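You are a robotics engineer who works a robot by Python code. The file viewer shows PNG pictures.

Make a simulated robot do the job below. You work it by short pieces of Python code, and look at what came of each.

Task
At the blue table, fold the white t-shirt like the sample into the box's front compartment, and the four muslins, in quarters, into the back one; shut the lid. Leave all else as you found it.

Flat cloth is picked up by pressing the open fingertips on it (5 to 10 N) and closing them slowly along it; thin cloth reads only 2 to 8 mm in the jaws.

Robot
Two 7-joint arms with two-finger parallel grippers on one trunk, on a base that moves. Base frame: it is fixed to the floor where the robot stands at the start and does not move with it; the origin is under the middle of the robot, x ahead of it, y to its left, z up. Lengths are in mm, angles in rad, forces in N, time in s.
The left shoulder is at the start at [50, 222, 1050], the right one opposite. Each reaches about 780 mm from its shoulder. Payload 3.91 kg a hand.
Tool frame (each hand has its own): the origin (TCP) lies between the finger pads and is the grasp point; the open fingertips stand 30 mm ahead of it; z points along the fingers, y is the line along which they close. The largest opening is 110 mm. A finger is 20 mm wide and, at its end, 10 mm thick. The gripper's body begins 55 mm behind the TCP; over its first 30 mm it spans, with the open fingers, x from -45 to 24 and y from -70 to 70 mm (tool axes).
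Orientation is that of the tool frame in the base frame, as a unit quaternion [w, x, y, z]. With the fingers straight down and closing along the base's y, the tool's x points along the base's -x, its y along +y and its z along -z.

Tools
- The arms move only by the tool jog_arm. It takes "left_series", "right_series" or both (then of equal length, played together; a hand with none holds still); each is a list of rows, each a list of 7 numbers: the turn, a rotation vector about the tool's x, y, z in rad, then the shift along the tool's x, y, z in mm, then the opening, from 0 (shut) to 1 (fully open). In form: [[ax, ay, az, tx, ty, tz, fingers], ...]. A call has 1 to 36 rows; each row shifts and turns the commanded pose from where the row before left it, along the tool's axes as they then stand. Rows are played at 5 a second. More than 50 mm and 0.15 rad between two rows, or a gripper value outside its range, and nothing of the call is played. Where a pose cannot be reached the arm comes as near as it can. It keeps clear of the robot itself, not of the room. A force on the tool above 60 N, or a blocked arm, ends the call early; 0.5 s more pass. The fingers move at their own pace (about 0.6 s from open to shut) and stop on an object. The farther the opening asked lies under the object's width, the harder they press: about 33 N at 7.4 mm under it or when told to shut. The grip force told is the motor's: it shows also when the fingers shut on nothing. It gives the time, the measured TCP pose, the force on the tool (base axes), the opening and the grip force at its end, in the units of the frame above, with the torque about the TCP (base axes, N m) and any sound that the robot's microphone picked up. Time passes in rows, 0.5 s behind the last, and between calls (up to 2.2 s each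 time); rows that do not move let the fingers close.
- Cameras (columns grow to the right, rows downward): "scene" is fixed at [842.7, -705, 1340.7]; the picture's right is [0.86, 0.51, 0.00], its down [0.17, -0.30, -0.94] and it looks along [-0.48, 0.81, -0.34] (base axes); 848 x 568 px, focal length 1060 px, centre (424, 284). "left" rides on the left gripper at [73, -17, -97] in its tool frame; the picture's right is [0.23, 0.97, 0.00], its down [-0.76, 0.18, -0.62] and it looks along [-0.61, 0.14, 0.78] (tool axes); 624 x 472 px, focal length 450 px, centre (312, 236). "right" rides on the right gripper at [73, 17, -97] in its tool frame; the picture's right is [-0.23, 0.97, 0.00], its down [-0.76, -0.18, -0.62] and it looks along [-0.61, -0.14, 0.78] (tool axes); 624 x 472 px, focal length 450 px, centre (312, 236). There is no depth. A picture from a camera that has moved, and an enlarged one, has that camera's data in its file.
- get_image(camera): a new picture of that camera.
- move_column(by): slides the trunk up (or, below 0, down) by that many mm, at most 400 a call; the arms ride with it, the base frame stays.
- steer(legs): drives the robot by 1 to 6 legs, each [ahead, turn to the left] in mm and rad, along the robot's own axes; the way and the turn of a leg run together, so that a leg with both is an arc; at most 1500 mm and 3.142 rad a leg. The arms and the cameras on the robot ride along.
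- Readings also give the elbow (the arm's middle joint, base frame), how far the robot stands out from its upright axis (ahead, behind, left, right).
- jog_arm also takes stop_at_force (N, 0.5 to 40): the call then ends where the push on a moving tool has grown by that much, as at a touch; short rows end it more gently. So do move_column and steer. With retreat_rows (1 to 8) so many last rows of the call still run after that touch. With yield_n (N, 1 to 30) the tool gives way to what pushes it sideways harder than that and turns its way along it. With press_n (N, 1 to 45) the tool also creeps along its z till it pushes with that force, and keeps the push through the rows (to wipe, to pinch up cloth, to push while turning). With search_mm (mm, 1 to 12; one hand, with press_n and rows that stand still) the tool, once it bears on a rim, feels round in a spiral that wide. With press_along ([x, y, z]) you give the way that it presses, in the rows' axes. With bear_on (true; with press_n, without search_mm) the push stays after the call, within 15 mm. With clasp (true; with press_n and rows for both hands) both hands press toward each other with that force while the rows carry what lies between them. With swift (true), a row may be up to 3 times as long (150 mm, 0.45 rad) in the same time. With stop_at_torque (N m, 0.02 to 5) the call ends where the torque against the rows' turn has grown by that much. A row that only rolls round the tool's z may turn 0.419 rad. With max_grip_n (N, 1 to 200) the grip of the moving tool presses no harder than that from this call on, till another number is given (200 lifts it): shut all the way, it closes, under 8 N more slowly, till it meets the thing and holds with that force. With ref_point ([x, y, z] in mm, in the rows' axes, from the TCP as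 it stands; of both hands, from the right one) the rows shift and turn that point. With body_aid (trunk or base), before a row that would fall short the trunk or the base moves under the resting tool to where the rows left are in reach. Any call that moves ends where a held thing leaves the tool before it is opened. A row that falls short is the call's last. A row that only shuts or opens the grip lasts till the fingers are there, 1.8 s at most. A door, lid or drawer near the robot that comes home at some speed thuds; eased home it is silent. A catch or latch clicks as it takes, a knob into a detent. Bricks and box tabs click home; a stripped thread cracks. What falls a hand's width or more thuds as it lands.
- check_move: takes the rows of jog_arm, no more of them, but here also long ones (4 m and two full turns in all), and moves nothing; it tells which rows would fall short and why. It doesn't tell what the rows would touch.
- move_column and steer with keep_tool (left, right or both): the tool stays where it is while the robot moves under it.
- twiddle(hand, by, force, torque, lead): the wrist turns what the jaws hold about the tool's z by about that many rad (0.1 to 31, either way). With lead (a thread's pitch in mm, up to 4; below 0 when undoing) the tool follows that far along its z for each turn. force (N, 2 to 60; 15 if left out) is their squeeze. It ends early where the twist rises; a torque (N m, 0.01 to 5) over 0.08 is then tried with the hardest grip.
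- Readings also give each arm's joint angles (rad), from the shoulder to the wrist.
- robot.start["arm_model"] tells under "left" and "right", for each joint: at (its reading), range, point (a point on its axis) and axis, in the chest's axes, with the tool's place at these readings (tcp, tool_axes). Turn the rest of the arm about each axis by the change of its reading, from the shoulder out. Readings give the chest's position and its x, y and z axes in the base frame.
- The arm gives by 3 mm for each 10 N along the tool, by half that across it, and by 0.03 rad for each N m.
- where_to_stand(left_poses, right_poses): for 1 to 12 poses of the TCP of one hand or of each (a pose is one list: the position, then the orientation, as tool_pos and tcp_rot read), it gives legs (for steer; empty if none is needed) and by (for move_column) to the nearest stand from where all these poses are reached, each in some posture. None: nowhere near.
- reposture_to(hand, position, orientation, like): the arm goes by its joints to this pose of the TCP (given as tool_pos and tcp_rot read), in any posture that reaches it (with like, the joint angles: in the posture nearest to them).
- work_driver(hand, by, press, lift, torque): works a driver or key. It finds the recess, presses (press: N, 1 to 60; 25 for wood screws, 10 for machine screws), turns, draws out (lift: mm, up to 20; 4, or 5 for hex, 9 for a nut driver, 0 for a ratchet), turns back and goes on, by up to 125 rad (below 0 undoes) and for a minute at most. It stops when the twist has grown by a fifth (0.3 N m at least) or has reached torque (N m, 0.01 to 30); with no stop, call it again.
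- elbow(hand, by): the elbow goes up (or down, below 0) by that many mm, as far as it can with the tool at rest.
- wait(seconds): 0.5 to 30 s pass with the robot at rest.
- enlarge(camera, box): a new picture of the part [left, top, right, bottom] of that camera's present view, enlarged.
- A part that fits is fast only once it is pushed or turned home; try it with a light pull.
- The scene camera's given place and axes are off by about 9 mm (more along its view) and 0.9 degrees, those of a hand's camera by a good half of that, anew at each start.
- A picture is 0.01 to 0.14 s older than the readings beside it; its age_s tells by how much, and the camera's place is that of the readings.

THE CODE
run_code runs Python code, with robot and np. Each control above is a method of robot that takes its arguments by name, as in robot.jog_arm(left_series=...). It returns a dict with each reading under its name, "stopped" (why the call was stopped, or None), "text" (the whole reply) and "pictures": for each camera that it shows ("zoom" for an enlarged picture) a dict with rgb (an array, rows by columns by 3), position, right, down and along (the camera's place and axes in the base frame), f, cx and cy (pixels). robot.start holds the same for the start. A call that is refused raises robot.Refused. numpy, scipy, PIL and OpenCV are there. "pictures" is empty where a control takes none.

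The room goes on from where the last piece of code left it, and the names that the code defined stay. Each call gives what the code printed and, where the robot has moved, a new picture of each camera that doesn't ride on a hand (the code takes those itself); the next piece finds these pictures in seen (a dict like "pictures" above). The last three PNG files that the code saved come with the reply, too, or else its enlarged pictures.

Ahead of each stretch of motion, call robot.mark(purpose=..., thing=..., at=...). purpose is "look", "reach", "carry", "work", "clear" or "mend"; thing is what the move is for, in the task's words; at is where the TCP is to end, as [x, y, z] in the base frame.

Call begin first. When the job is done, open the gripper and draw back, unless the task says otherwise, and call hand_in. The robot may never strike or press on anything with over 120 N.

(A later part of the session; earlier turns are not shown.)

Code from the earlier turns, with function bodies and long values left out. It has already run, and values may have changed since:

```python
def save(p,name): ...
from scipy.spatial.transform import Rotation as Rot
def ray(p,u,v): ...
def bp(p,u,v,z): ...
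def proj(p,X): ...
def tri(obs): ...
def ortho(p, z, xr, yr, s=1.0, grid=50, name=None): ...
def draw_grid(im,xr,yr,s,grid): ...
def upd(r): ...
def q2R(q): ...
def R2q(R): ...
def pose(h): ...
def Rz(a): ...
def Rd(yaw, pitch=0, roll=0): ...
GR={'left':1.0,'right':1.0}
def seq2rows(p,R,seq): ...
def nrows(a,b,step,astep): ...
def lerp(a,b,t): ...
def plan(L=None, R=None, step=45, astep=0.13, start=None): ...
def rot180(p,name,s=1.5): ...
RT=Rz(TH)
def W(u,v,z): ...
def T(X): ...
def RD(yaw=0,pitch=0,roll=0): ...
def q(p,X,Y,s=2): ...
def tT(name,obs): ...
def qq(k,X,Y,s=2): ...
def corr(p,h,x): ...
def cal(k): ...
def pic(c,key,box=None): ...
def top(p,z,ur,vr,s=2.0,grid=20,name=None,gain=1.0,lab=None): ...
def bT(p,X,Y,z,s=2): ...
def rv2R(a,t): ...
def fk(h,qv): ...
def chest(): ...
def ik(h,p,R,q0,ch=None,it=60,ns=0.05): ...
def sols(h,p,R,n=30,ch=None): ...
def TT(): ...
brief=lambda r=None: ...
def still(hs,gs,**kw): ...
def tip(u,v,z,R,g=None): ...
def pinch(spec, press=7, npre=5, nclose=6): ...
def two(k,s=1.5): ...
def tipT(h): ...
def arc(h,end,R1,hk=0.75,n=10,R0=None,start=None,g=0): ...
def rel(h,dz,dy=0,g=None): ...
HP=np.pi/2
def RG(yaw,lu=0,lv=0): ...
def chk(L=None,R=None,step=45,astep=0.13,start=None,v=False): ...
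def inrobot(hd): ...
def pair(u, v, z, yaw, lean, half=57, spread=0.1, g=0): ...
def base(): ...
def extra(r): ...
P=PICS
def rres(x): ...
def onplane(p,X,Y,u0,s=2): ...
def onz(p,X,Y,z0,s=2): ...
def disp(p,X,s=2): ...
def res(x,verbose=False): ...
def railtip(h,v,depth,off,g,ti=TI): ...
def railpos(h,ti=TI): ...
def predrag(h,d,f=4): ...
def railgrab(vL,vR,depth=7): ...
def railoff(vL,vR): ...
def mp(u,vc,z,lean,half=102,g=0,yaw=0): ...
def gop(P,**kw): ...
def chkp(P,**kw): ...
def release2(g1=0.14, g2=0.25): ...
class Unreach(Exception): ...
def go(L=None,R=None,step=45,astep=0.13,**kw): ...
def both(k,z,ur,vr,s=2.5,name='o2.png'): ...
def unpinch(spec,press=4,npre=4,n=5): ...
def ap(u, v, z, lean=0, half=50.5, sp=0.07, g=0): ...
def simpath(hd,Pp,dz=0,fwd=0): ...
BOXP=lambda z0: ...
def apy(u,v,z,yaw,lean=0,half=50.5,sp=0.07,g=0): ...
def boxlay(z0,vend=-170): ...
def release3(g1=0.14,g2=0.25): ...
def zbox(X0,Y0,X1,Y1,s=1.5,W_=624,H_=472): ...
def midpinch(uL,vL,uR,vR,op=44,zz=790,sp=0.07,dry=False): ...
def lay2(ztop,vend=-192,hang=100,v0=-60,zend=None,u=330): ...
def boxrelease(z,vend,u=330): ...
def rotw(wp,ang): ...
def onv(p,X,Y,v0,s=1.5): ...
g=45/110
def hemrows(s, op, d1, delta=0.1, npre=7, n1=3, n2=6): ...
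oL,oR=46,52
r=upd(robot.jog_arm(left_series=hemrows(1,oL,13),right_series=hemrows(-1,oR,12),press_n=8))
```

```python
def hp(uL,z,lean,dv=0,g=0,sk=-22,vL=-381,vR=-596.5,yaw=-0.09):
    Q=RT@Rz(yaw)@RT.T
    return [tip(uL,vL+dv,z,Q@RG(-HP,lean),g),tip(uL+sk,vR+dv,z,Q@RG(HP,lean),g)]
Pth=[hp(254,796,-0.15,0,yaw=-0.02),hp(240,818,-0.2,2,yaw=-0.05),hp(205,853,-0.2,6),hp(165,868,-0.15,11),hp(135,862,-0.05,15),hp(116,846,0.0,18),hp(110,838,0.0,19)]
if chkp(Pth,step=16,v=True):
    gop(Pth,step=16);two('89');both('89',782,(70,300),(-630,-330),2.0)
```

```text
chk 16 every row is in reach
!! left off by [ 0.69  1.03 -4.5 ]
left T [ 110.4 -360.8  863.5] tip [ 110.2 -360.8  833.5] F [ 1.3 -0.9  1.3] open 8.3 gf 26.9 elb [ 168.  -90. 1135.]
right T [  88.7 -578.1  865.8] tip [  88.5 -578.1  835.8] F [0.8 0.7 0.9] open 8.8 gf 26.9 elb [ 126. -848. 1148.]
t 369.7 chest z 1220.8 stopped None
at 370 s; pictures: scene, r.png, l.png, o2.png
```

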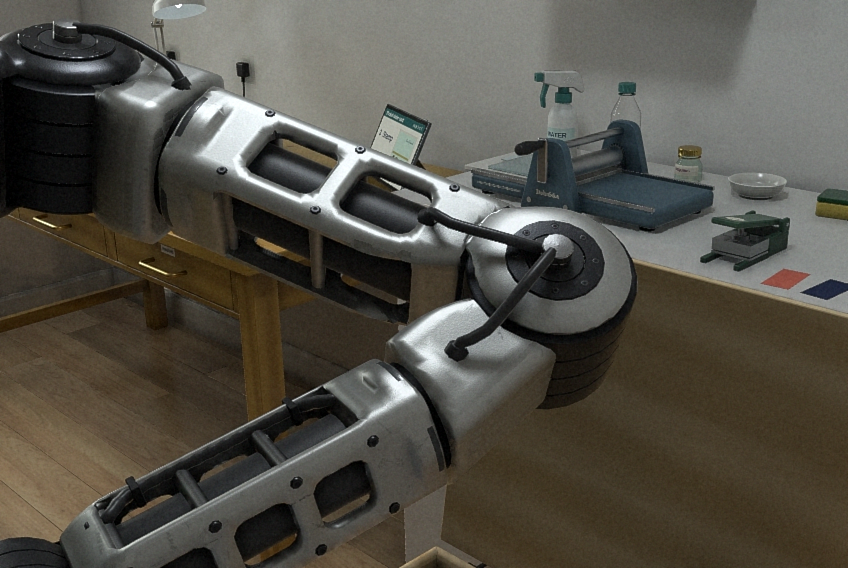

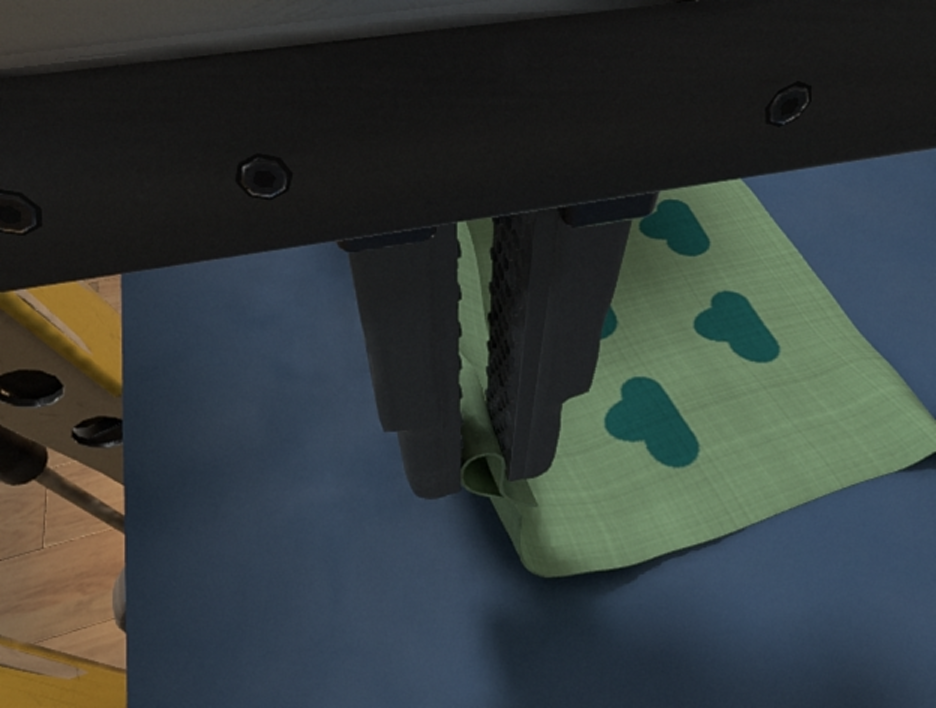

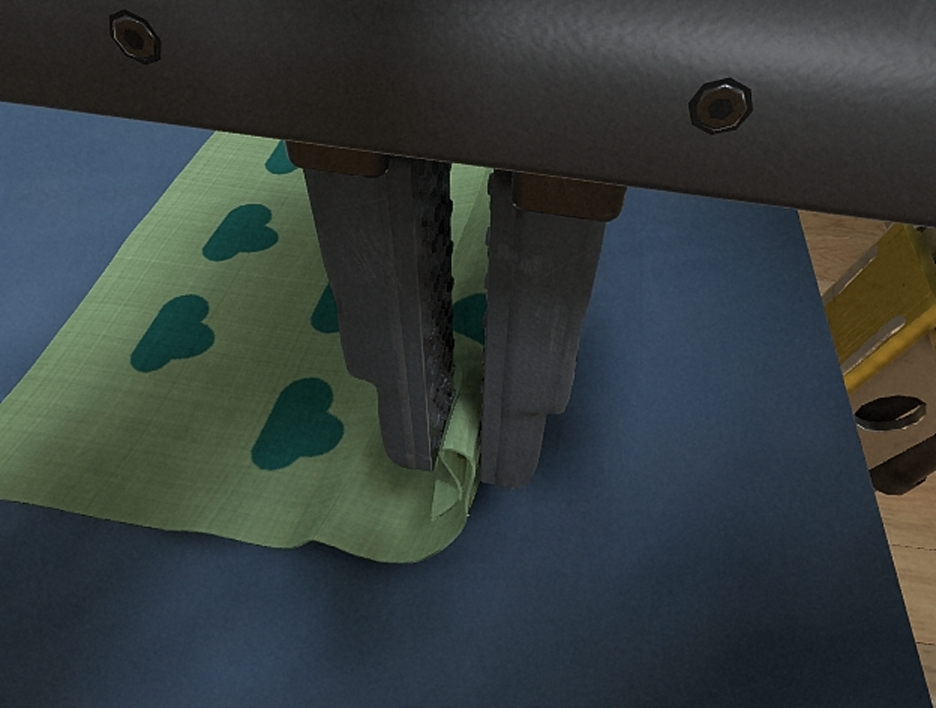

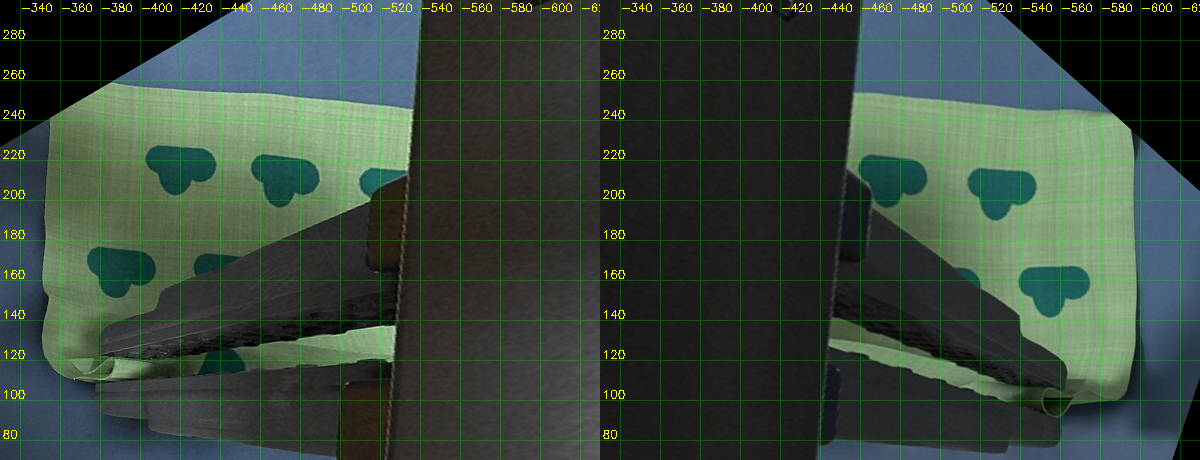

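```python
def hq(uL,z,lean,dv=0,g=0): return hp(uL,z,lean,dv,g,sk=-18,vL=-365.5,vR=-581,yaw=-0.08)
Pth=[hq(130,856,-0.05,6),hq(160,861,-0.12,5),hq(192,845,-0.2,3),hq(216,817,-0.27,1),hq(227,798,-0.3),hq(229,791,-0.3)]
gop(Pth,step=15);two('90');both('90',783,(90,300),(-630,-330),2.0)
```

```text
left T [ 238.1 -366.4  819.7] tip [ 229.5 -365.8  791. ] F [ 1.  -2.1  2.3] open 8.2 gf 26.3 elb [ 179. -133. 1120.]
right T [ 219.2 -580.9  819.8] tip [ 210.4 -580.1  791.1] F [ 1.3 -1.6  2.9] open 8.7 gf 25.9 elb [ 155. -808. 1142.]
t 373.4 chest z 1220.7 stopped None
at 373 s; pictures: scene, r.png, l.png, o2.png
```

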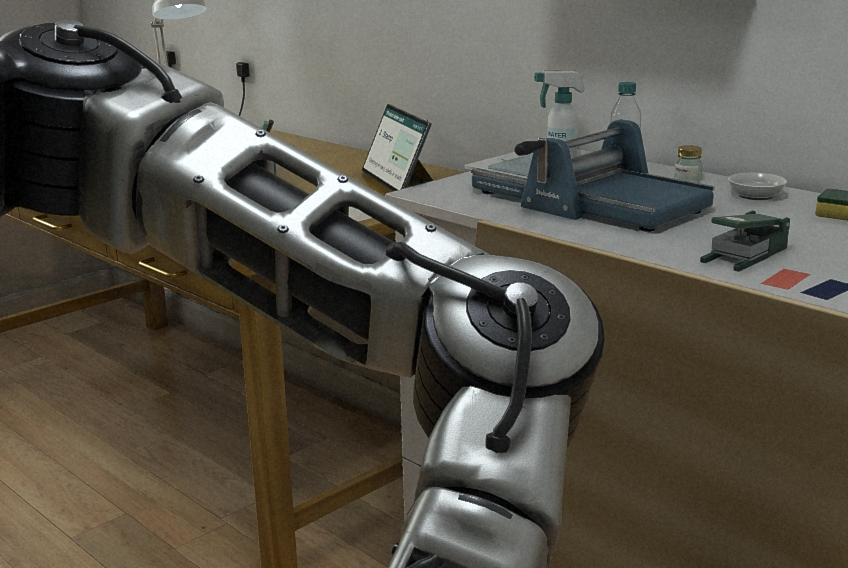

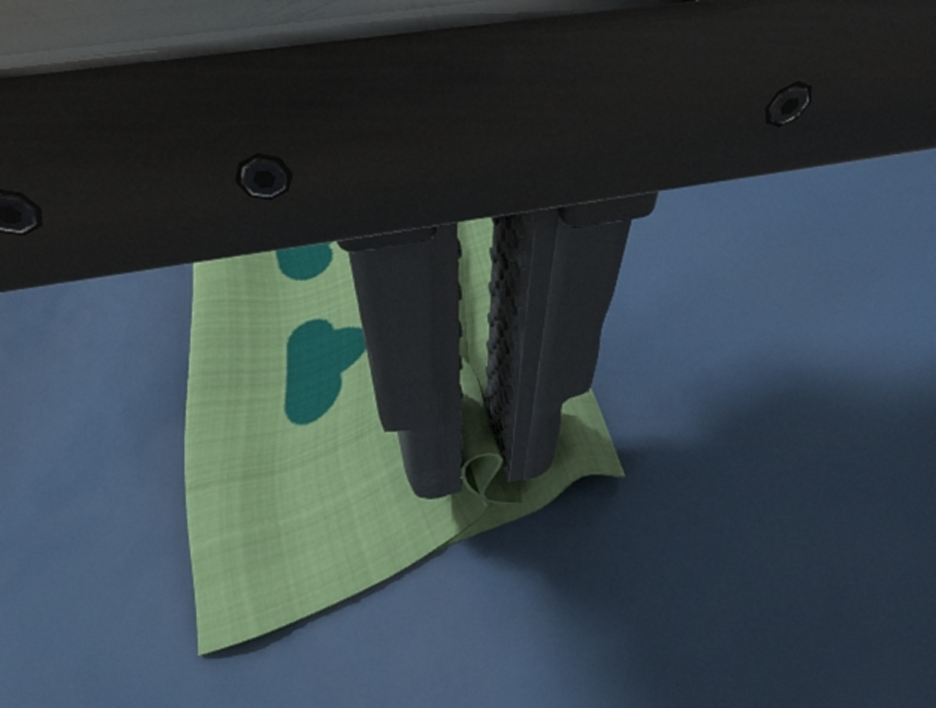

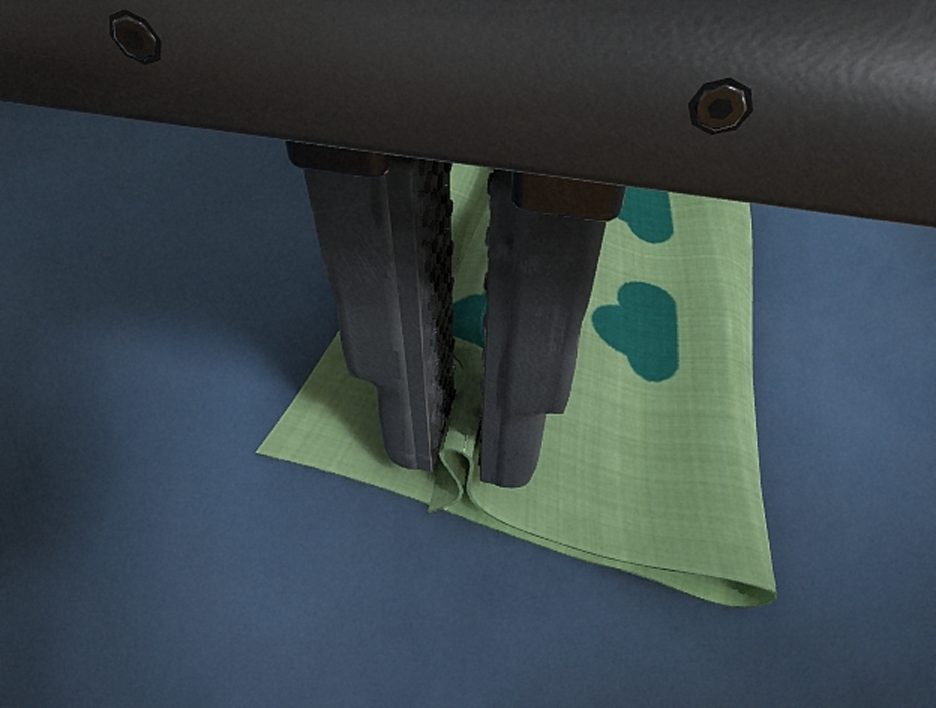

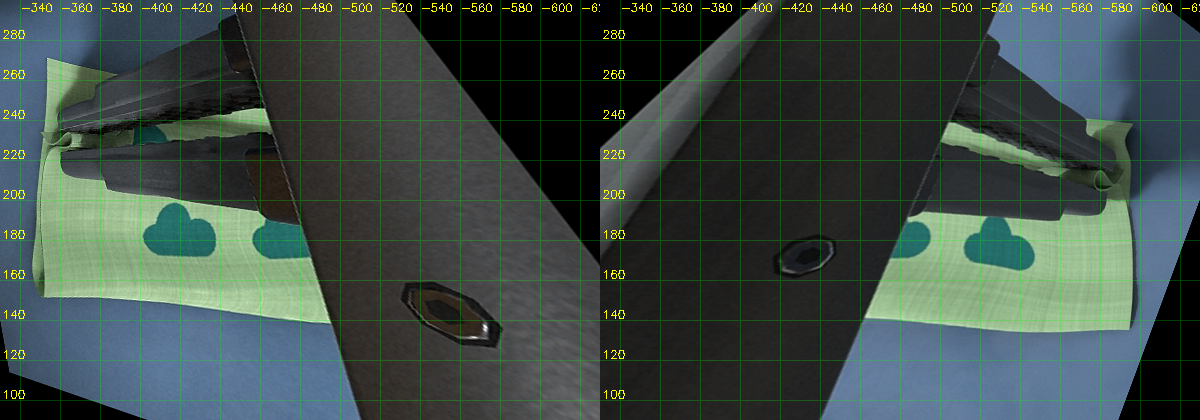

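```python
Q=RT@Rz(-0.08)@RT.T;d=np.array([np.cos(-0.08),np.sin(-0.08)])
def stroke(u,v,yaw0,z=780.8,o0=9,o1=34,sgn=1,Q=Q,d=d):
    Rr=Q@RG(yaw0,-0.03*sgn);out=[tip(u,v,787,Q@RG(yaw0,-0.12*sgn),0),tip(u,v,z,Rr,0),tip(u,v,z,Rr,0)]
    for f in (0.33,0.66,1.0,1.0):
        o=o0+(o1-o0)*f;s=sgn*(o-o0)/2;out.append(tip(u+d[0]*s,v+d[1]*s,z,Rr,o/110))
    s=sgn*(o1-o0)/2
    out.append(tip(u+d[0]*s,v+d[1]*s,800,Rr,o1/110))
    return out
robot.mark(purpose='clear',thing='green muslin',at=[float(x) for x in W(200,-475,945)])
L=stroke(236,-366.5,-HP);R=stroke(210.5,-580.5,HP)
L+=[tip(225,-378,865,RG(-HP+0.35,0),0.4),tip(165,-415,910,RG(-0.65,0),0.4),tip(130,-468,915,RG(-0.08,0.07),0.4)]
R+=[tip(240,-578,865,RG(HP+0.35,-0.05),0.4),tip(275,-540,910,RG(np.pi-0.65,-0.08),0.4),tip(275,-482,915,RG(np.pi-0.08,-0.07),0.4)]
go(L,R,step=[6,6,10,10,10,10,10,15,35,45,45]);two('91');both('91',783,(100,310),(-630,-330),2.0)
```

```text
left T [ 129.  -468.6  945.8] tip [ 131.  -468.4  915.9] F [-0.1  0.2  0.4] open 44.3 gf 0.0 elb [ 199. -193. 1147.]
right T [ 277.7 -482.   944.6] tip [ 275.6 -482.1  914.7] F [ 1.1 -0.7  1.6] open 43.9 gf 0.0 elb [ 195. -743. 1210.]
t 378.9 chest z 1220.6 stopped None
at 379 s; pictures: scene, r.png, l.png, o2.png
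```

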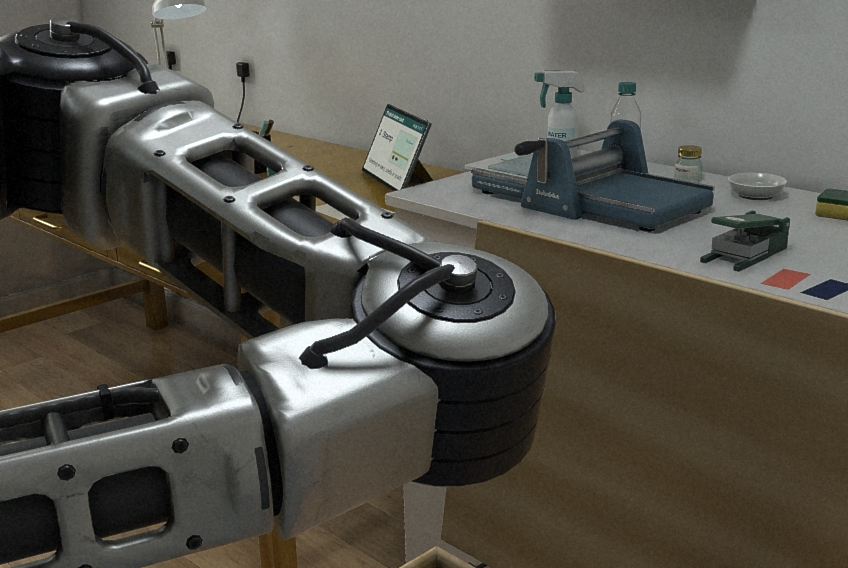

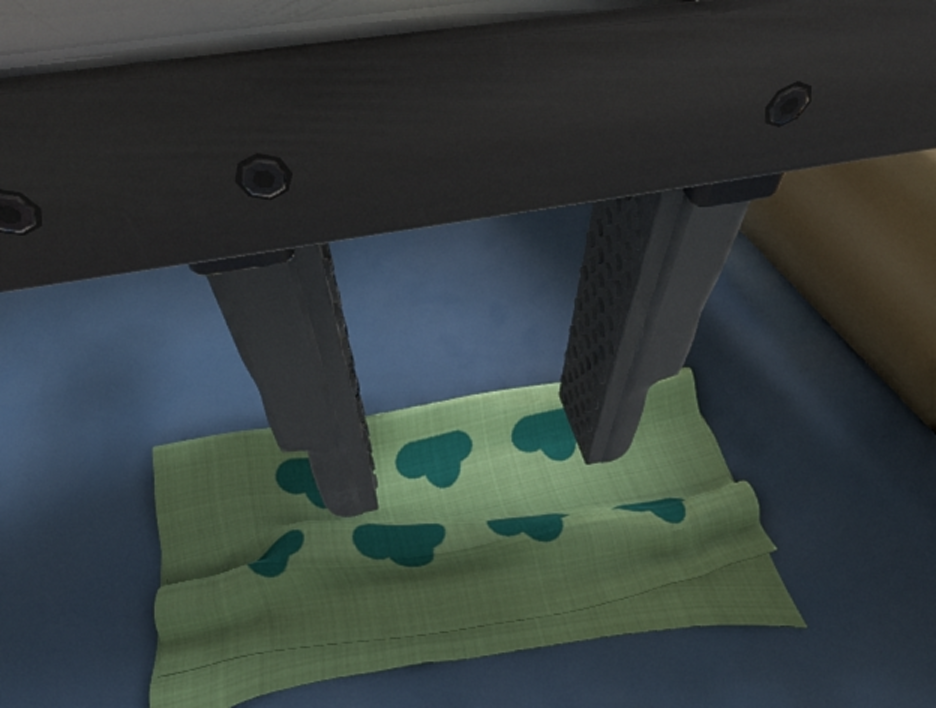

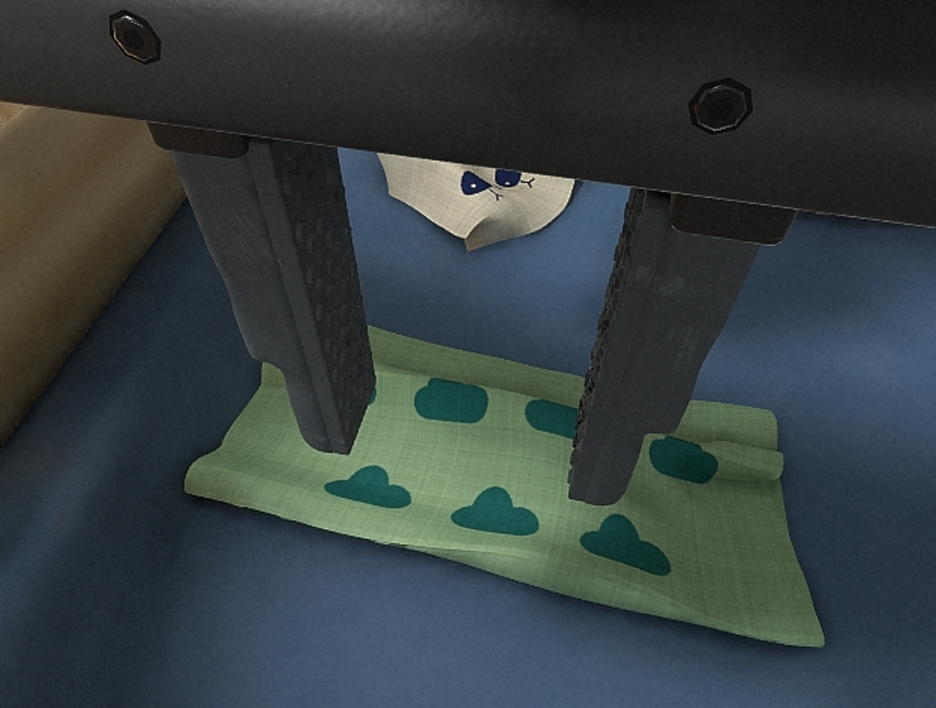

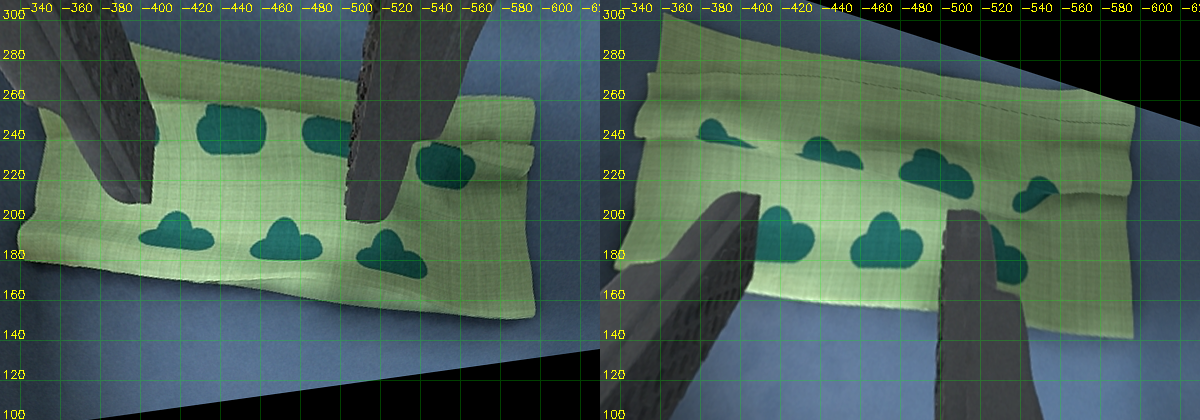

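```python
z=pic('right','r91z',zbox(130,440,520,708));rot180(z,'r.png',1.5)
z=pic('right','r91y',zbox(450,360,840,660));rot180(z,'z.png',1.5)
z=pic('left','l91z',zbox(340,330,700,630));rot180(z,'l.png',1.5)
l,r_=P['l91'],P['r91']
tT('cloud row1 mid apex',[q(l,496,487,1.5),q(r_,443,488,1.5)])
tT('fold right corner',[q(l,823,645,1.5),q(r_,153,447,1.5)])
tT('fold left corner',[q(l,188,494,1.5),q(r_,691,368,1.5)])
tT('ridge right end',[q(l,782,455,1.5),q(r_,156,600,1.5)])
for xy in ((160,677),(300,647),(440,633),(520,623),(600,604),(777,549)): print('top hem',bT(r_,*xy,784,1.5).round(0))
for xy in ((240,704),(300,683),(440,661),(520,649),(600,637),(806,627)): print('under hem',bT(r_,*xy,781.5,1.5).round(0))
```

```text
cloud row1 mid apex [ 202. -473.  781.] [(-1.9, -0.5), (-1.9, 0.5)]
fold right corner [ 148. -593.  792.] [(-1.0, -0.1), (-0.8, -0.0)]
fold left corner [ 179. -342.  786.] [(4.1, 1.9), (3.4, -1.8)]
ridge right end [ 225. -590.  797.] [(-0.4, 0.0), (-0.4, 0.0)]
top hem [ 248. -594.  784.]
top hem [ 253. -544.  784.]
top hem [ 264. -493.  784.]
top hem [ 270. -463.  784.]
top hem [ 272. -432.  784.]
top hem [ 274. -354.  784.]
under hem [ 265. -567.  782.]
under hem [ 264. -546.  782.]
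under hem [ 273. -496.  782.]
under hem [ 278. -466.  782.]
under hem [ 283. -436.  782.]
under hem [ 303. -361.  782.]
at 379 s; pictures: r.png, z.png, l.png
```

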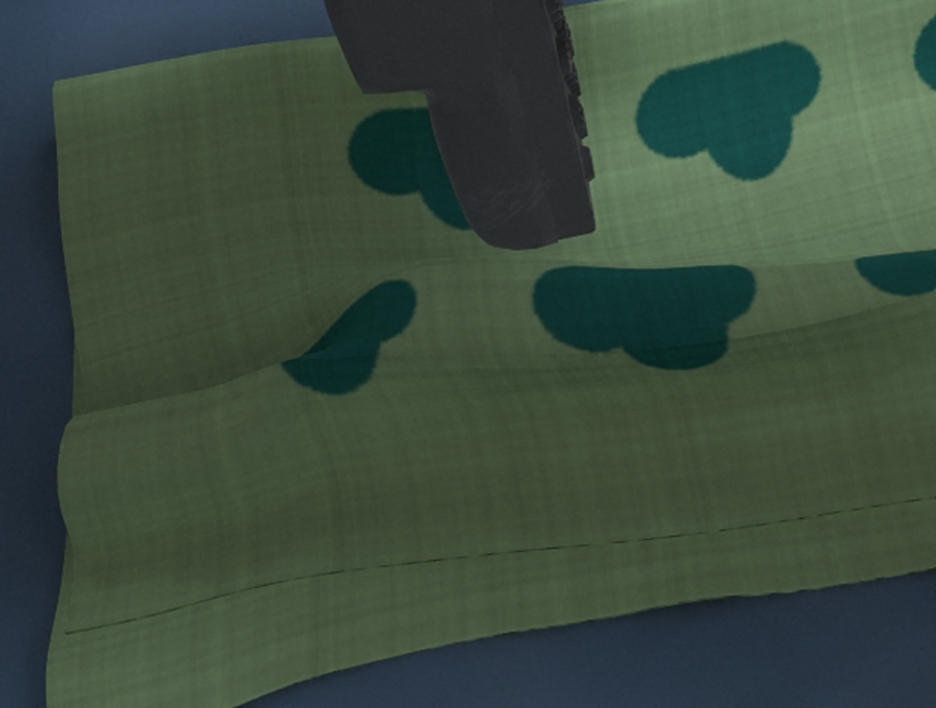

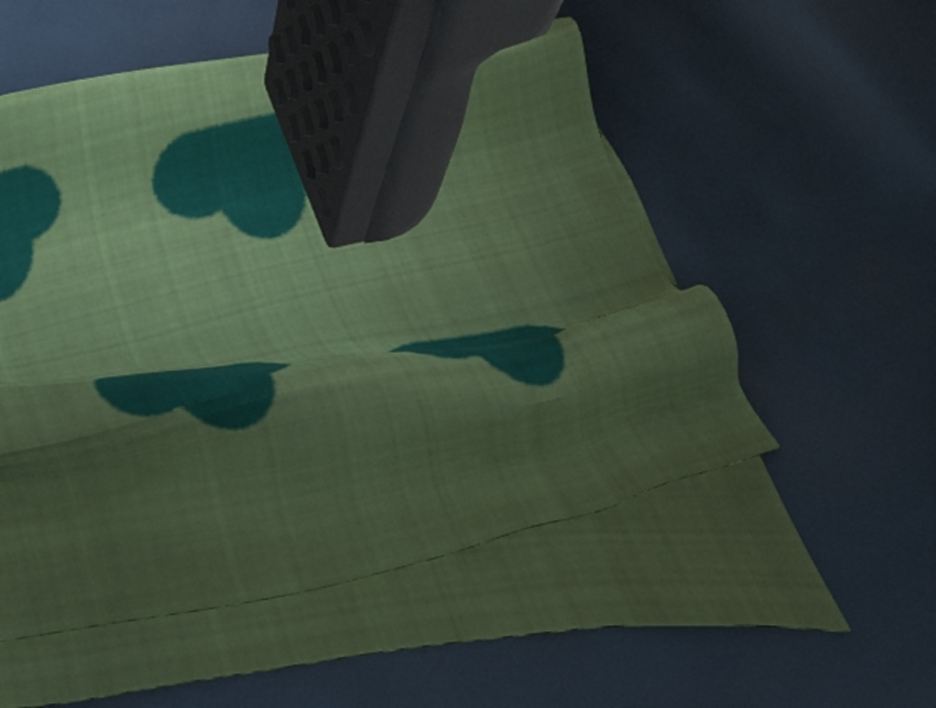

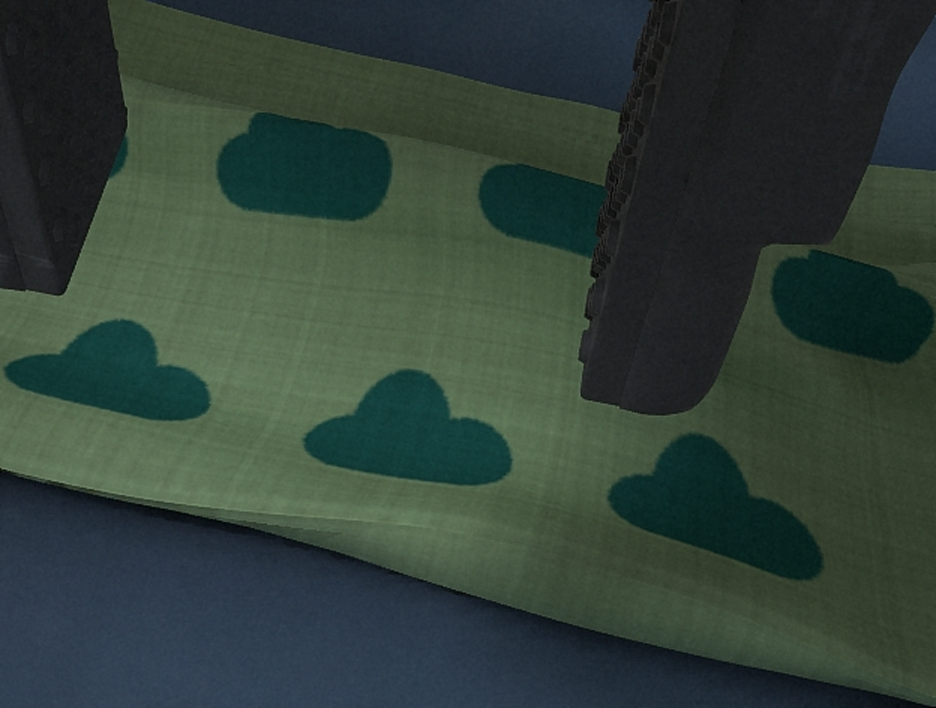

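```python
yaw=-0.09;Qy=RT@Rz(yaw)@RT.T
RL=Qy@RG(0,0.14);RR=Qy@RG(np.pi,-0.03);op=52;g=op/110
robot.mark(purpose='reach',thing='green muslin',at=[float(x) for x in W(228,-472,812)])
go([tip(176,-469.5,835,RL,g),tip(181,-469.5,794,RL,g)],[tip(269,-474.5,835,RR,g),tip(265.5,-474.3,794,RR,g)],step=[35,20],quiet=True)
def closerows(op,n): return [[0,0,0,0,0,0,float((op-(op-4)*(i+1)/n)/110) if i<n-1 else 0] for i in range(n)]
st=[0,0,0,0,0,0,g]
Rr=[st]*8+[[0,0,0,3,0,0,g]]*4+[st]+closerows(op,8)+[[0,0,0,0,0,0,0]]*4
Lr=[st]*15+closerows(op,8)+[[0,0,0,0,0,0,0]]*2
r=upd(robot.jog_arm(left_series=Lr,right_series=Rr,press_n=8.5));extra(r);GR['left']=GR['right']=0;TT()
two('92')
```

```text
left T [ 179.4 -470.7  812.7] tip [ 183.9 -471.3  783. ] F [ 0.6 -0.   9. ] open 3.1 gf 33.1 elb [ 176. -194. 1088.]
right T [ 276.8 -474.1  811.4] tip [ 276.  -473.8  781.4] F [-1.5  0.   8.5] open 2.9 gf 14.2 elb [ 190. -713. 1137.]
t 391.2 chest z 1221.1 stopped None
at 391 s; pictures: scene, r.png, l.png
```

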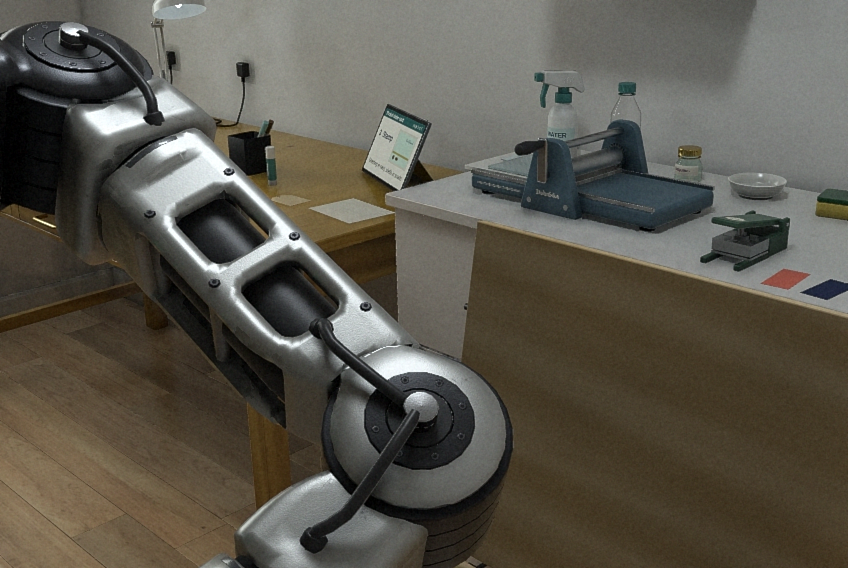

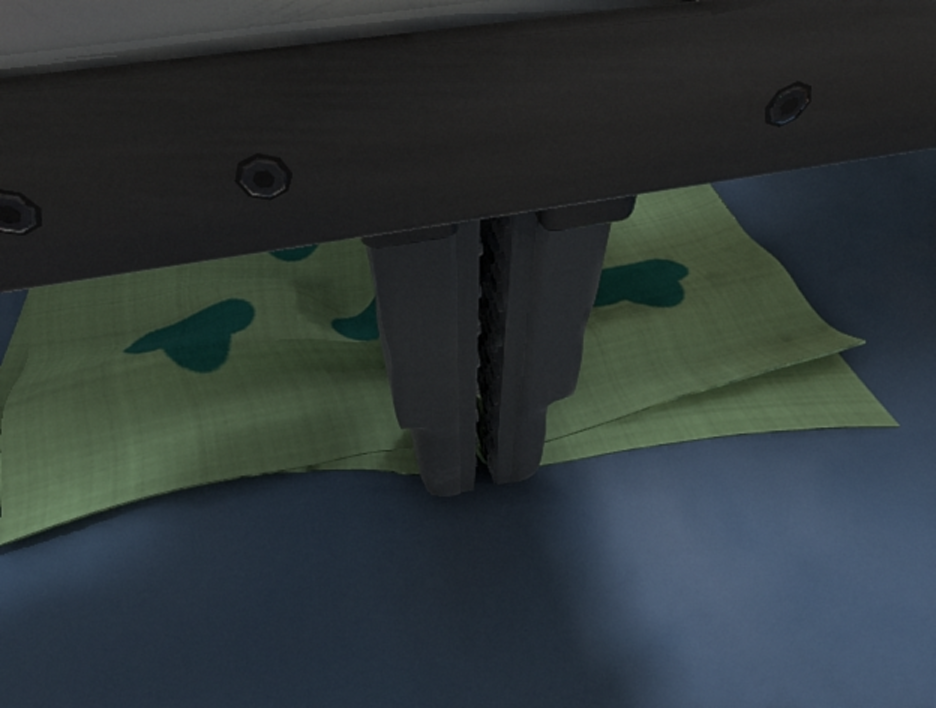

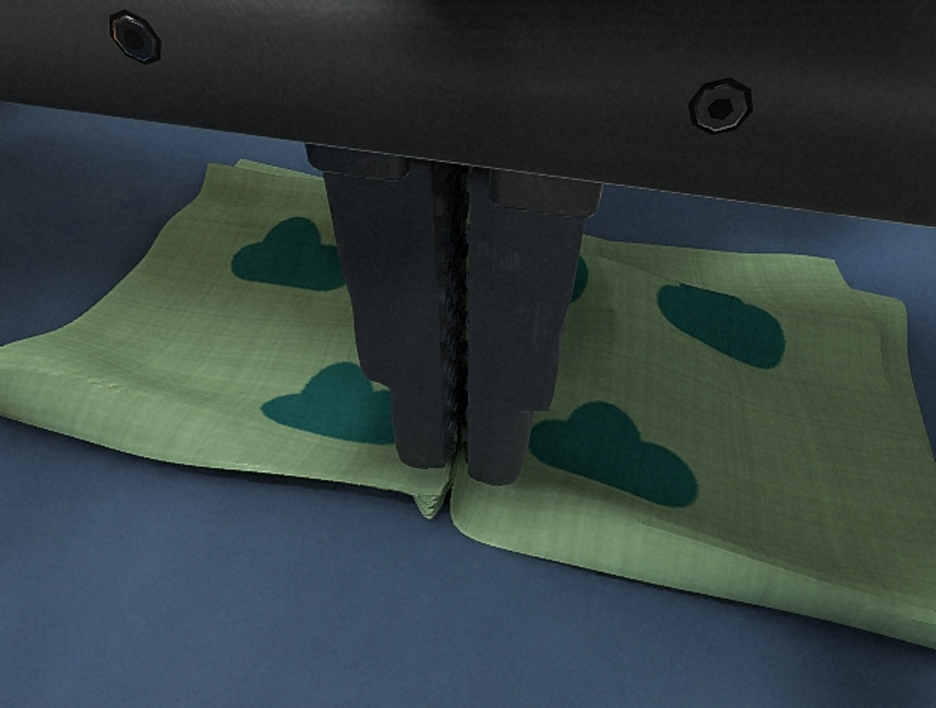

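```python
rot180(pic('left','l92z',zbox(350,400,570,560)),'l.png',1.4);rot180(pic('right','r92z',zbox(370,380,600,530)),'r.png',1.4)
both('92',783,(130,320),(-620,-340),2.2)
```

```text
at 391 s; pictures: l.png, r.png, o2.png
```

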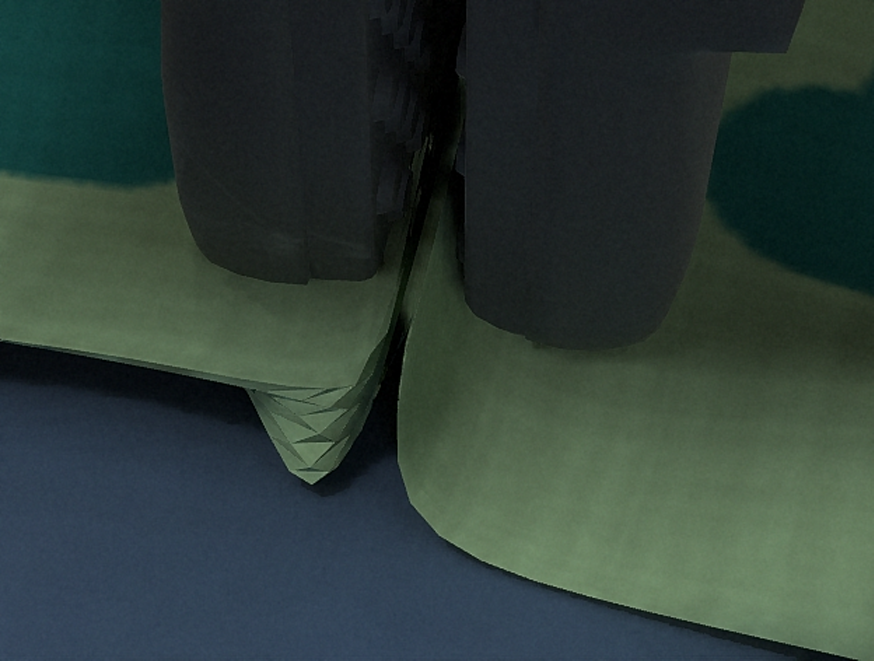

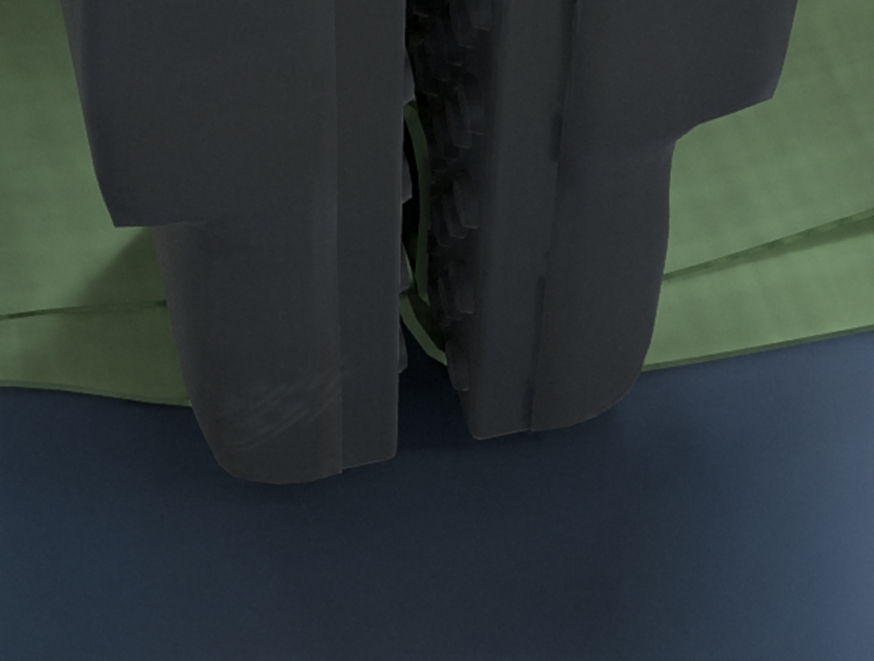

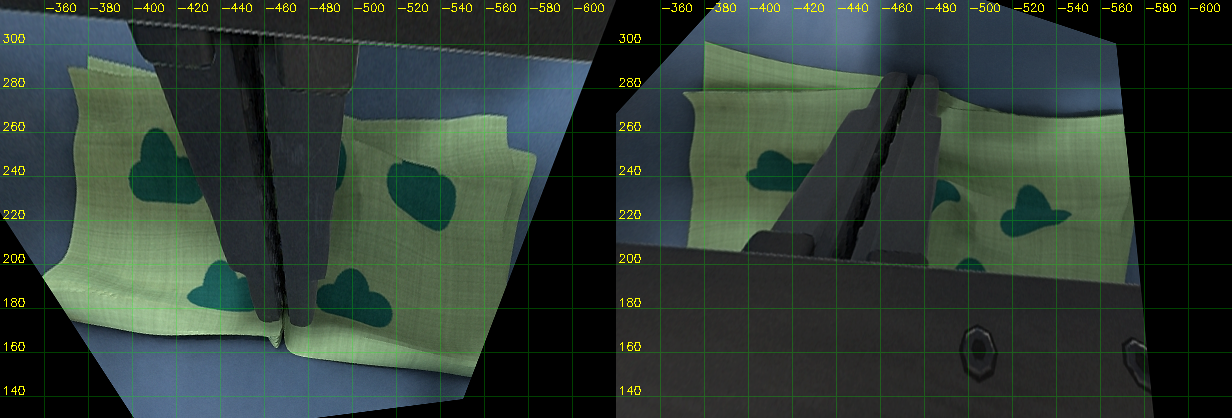

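```python
HF,SP=45.6,0.085
robot.mark(purpose='carry',thing='green muslin',at=[float(x) for x in W(330,-190,855)])
gop([apy(230,-472.5,802,-0.03,0,HF,SP),ap(232,-473,852,0,HF,SP),ap(250,-476,947,0,HF,SP),ap(275,-480,1016,0,HF,SP)],step=[8,18,30,35],max_grip_n=200)
two('93')
```

```text
!! left off by [ 2.04  0.3  -4.59]
!! right off by [-0.07  0.2  -4.59]
left T [ 228.8 -479.2 1041.3] tip [ 231.  -479.2 1011.4] F [ 2.9  0.  -1.1] open 3.1 gf 32.9 elb [ 207. -192. 1198.]
right T [ 323.  -479.8 1041.3] tip [ 320.2 -479.9 1011.4] F [-2.3  1.5 -0.1] open 2.9 gf 13.9 elb [ 197. -729. 1252.]
t 394.3 chest z 1221.5 stopped None
at 396 s; pictures: scene, r.png, l.png
```

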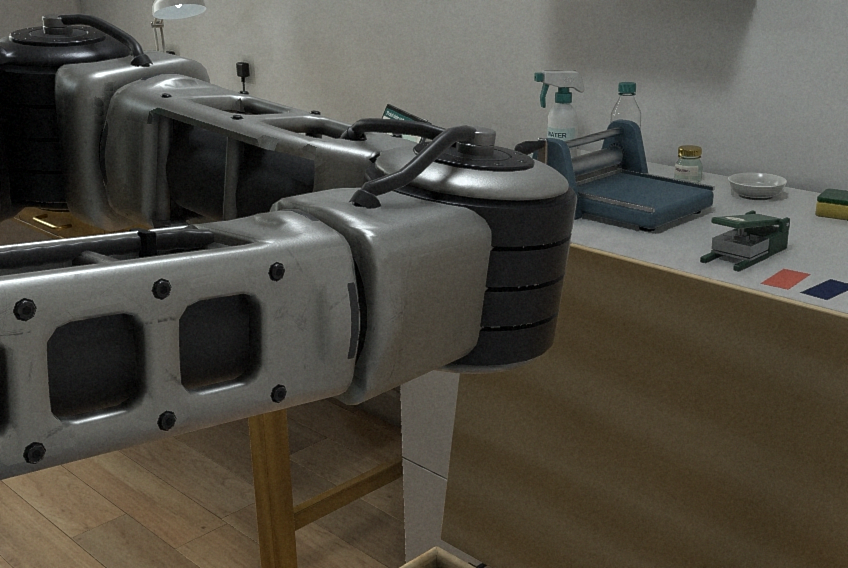

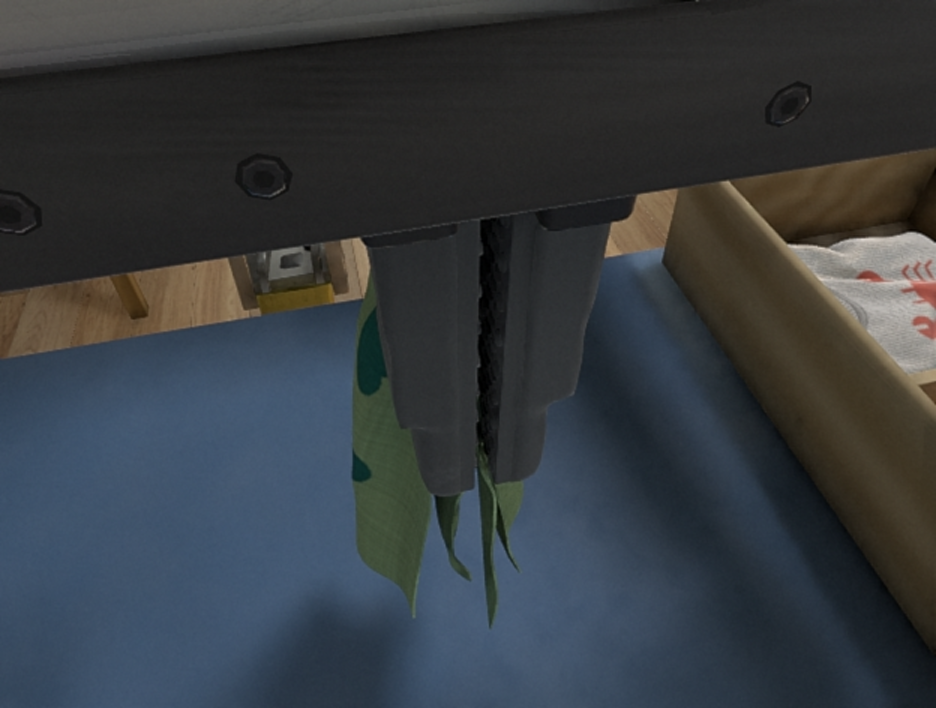

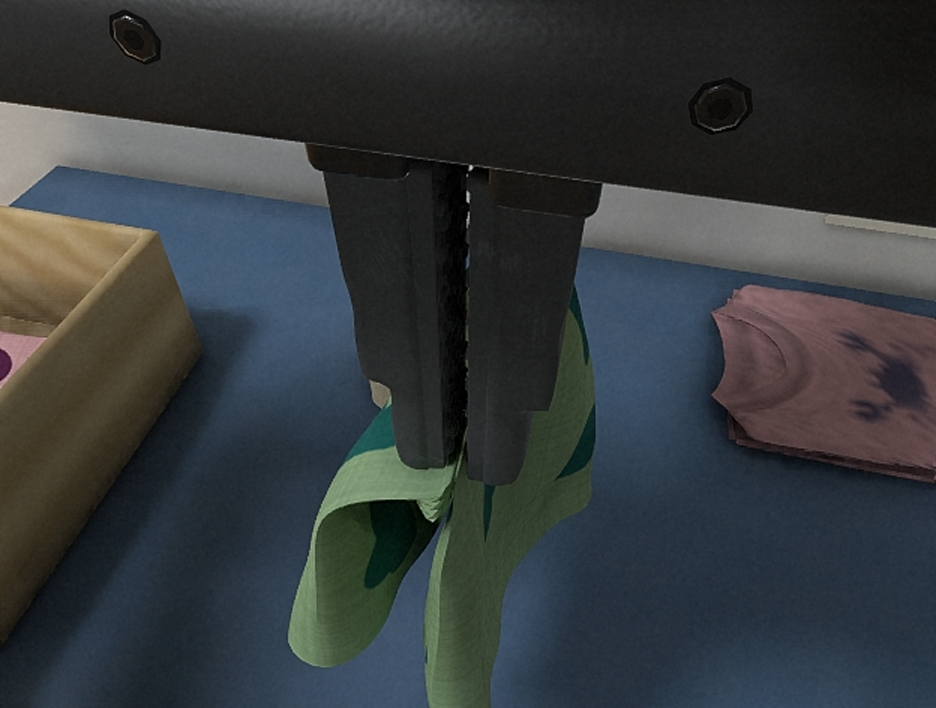

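```python
r=upd(robot.steer(legs=[[0,0.8]]));extra(r);base()
gop([apy(255,-150,1012,0.4,0.05,HF,SP),ap(333,-125,1008,0.1,HF,SP),ap(335,-82,946,0.33,HF,SP)],step=[40,40,30])
two('94')
for xy in [(673,408)]: pass
```

```text
base [-138. -437.] 0.796 chest [-140. -435. 1222.] [-464.0, 19.0]
left T [286.6 -91.6 974.3] tip [289.2 -82.  946. ] F [ 2.6 -2.2 -0.5] open 3.1 gf 32.9 elb [  -9.  -92. 1192.]
right T [382.5 -91.2 973.9] tip [380.  -81.5 945.6] F [-2.6  0.9  1.3] open 2.9 gf 13.8 elb [ 323. -429. 1193.]
t 401.5 chest z 1220.1 stopped None
at 403 s; pictures: scene, r.png, l.png
```

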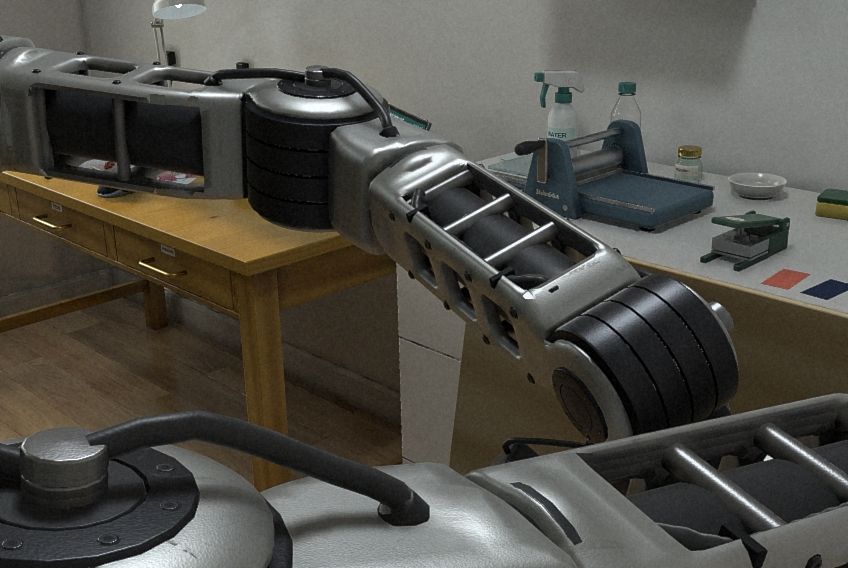

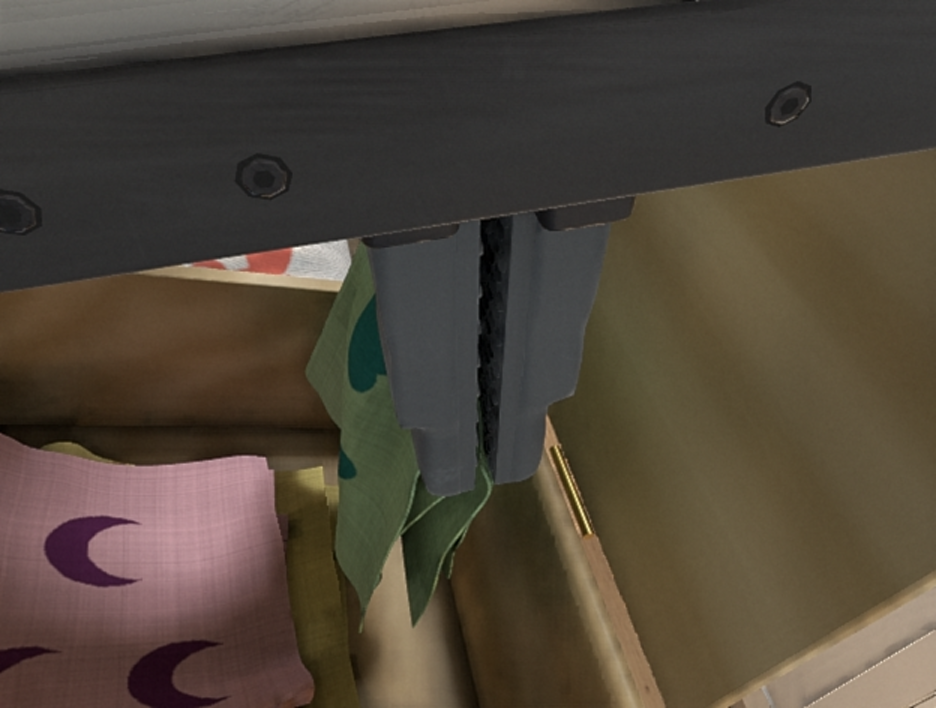

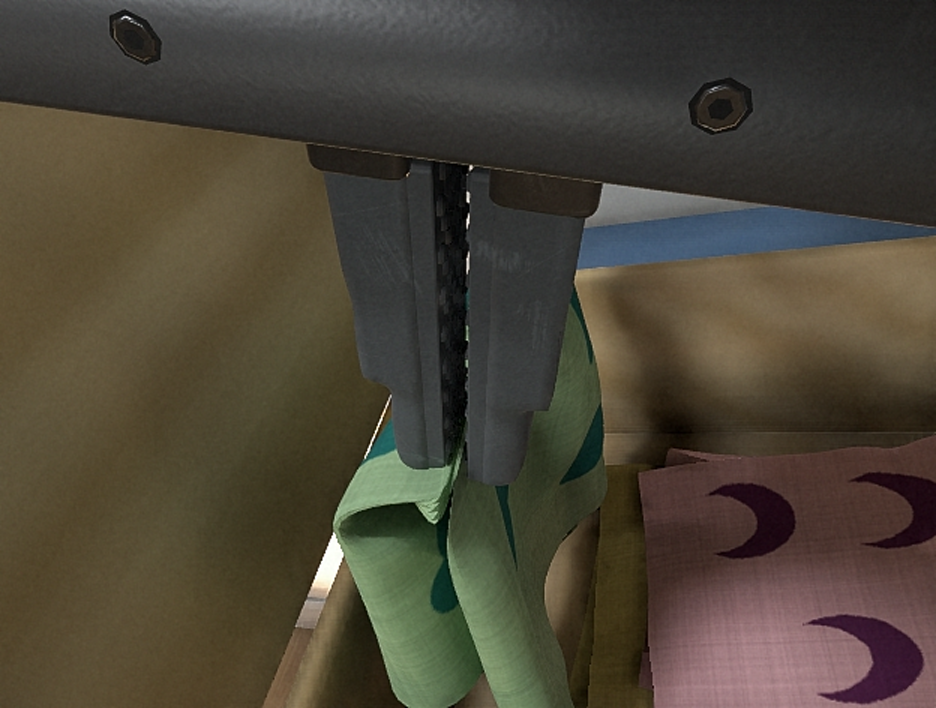

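```python
Pth=lay2(798,vend=-188,hang=102,v0=-68,zend=824,u=337)
gop(Pth,step=[15,12,12,14,16,14,10]);two('95')
```

```text
left T [ 288.5 -189.3  853.4] tip [ 291.1 -187.4  823.6] F [ 1.7 -0.4 -0.4] open 3.0 gf 32.9 elb [  -2. -148. 1118.]
right T [ 384.4 -190.1  854.4] tip [ 381.7 -188.4  824.6] F [-0.3  0.9  2.1] open 2.9 gf 13.5 elb [ 328. -456. 1156.]
t 406.7 chest z 1220.6 stopped None
at 407 s; pictures: scene, r.png, l.png
```

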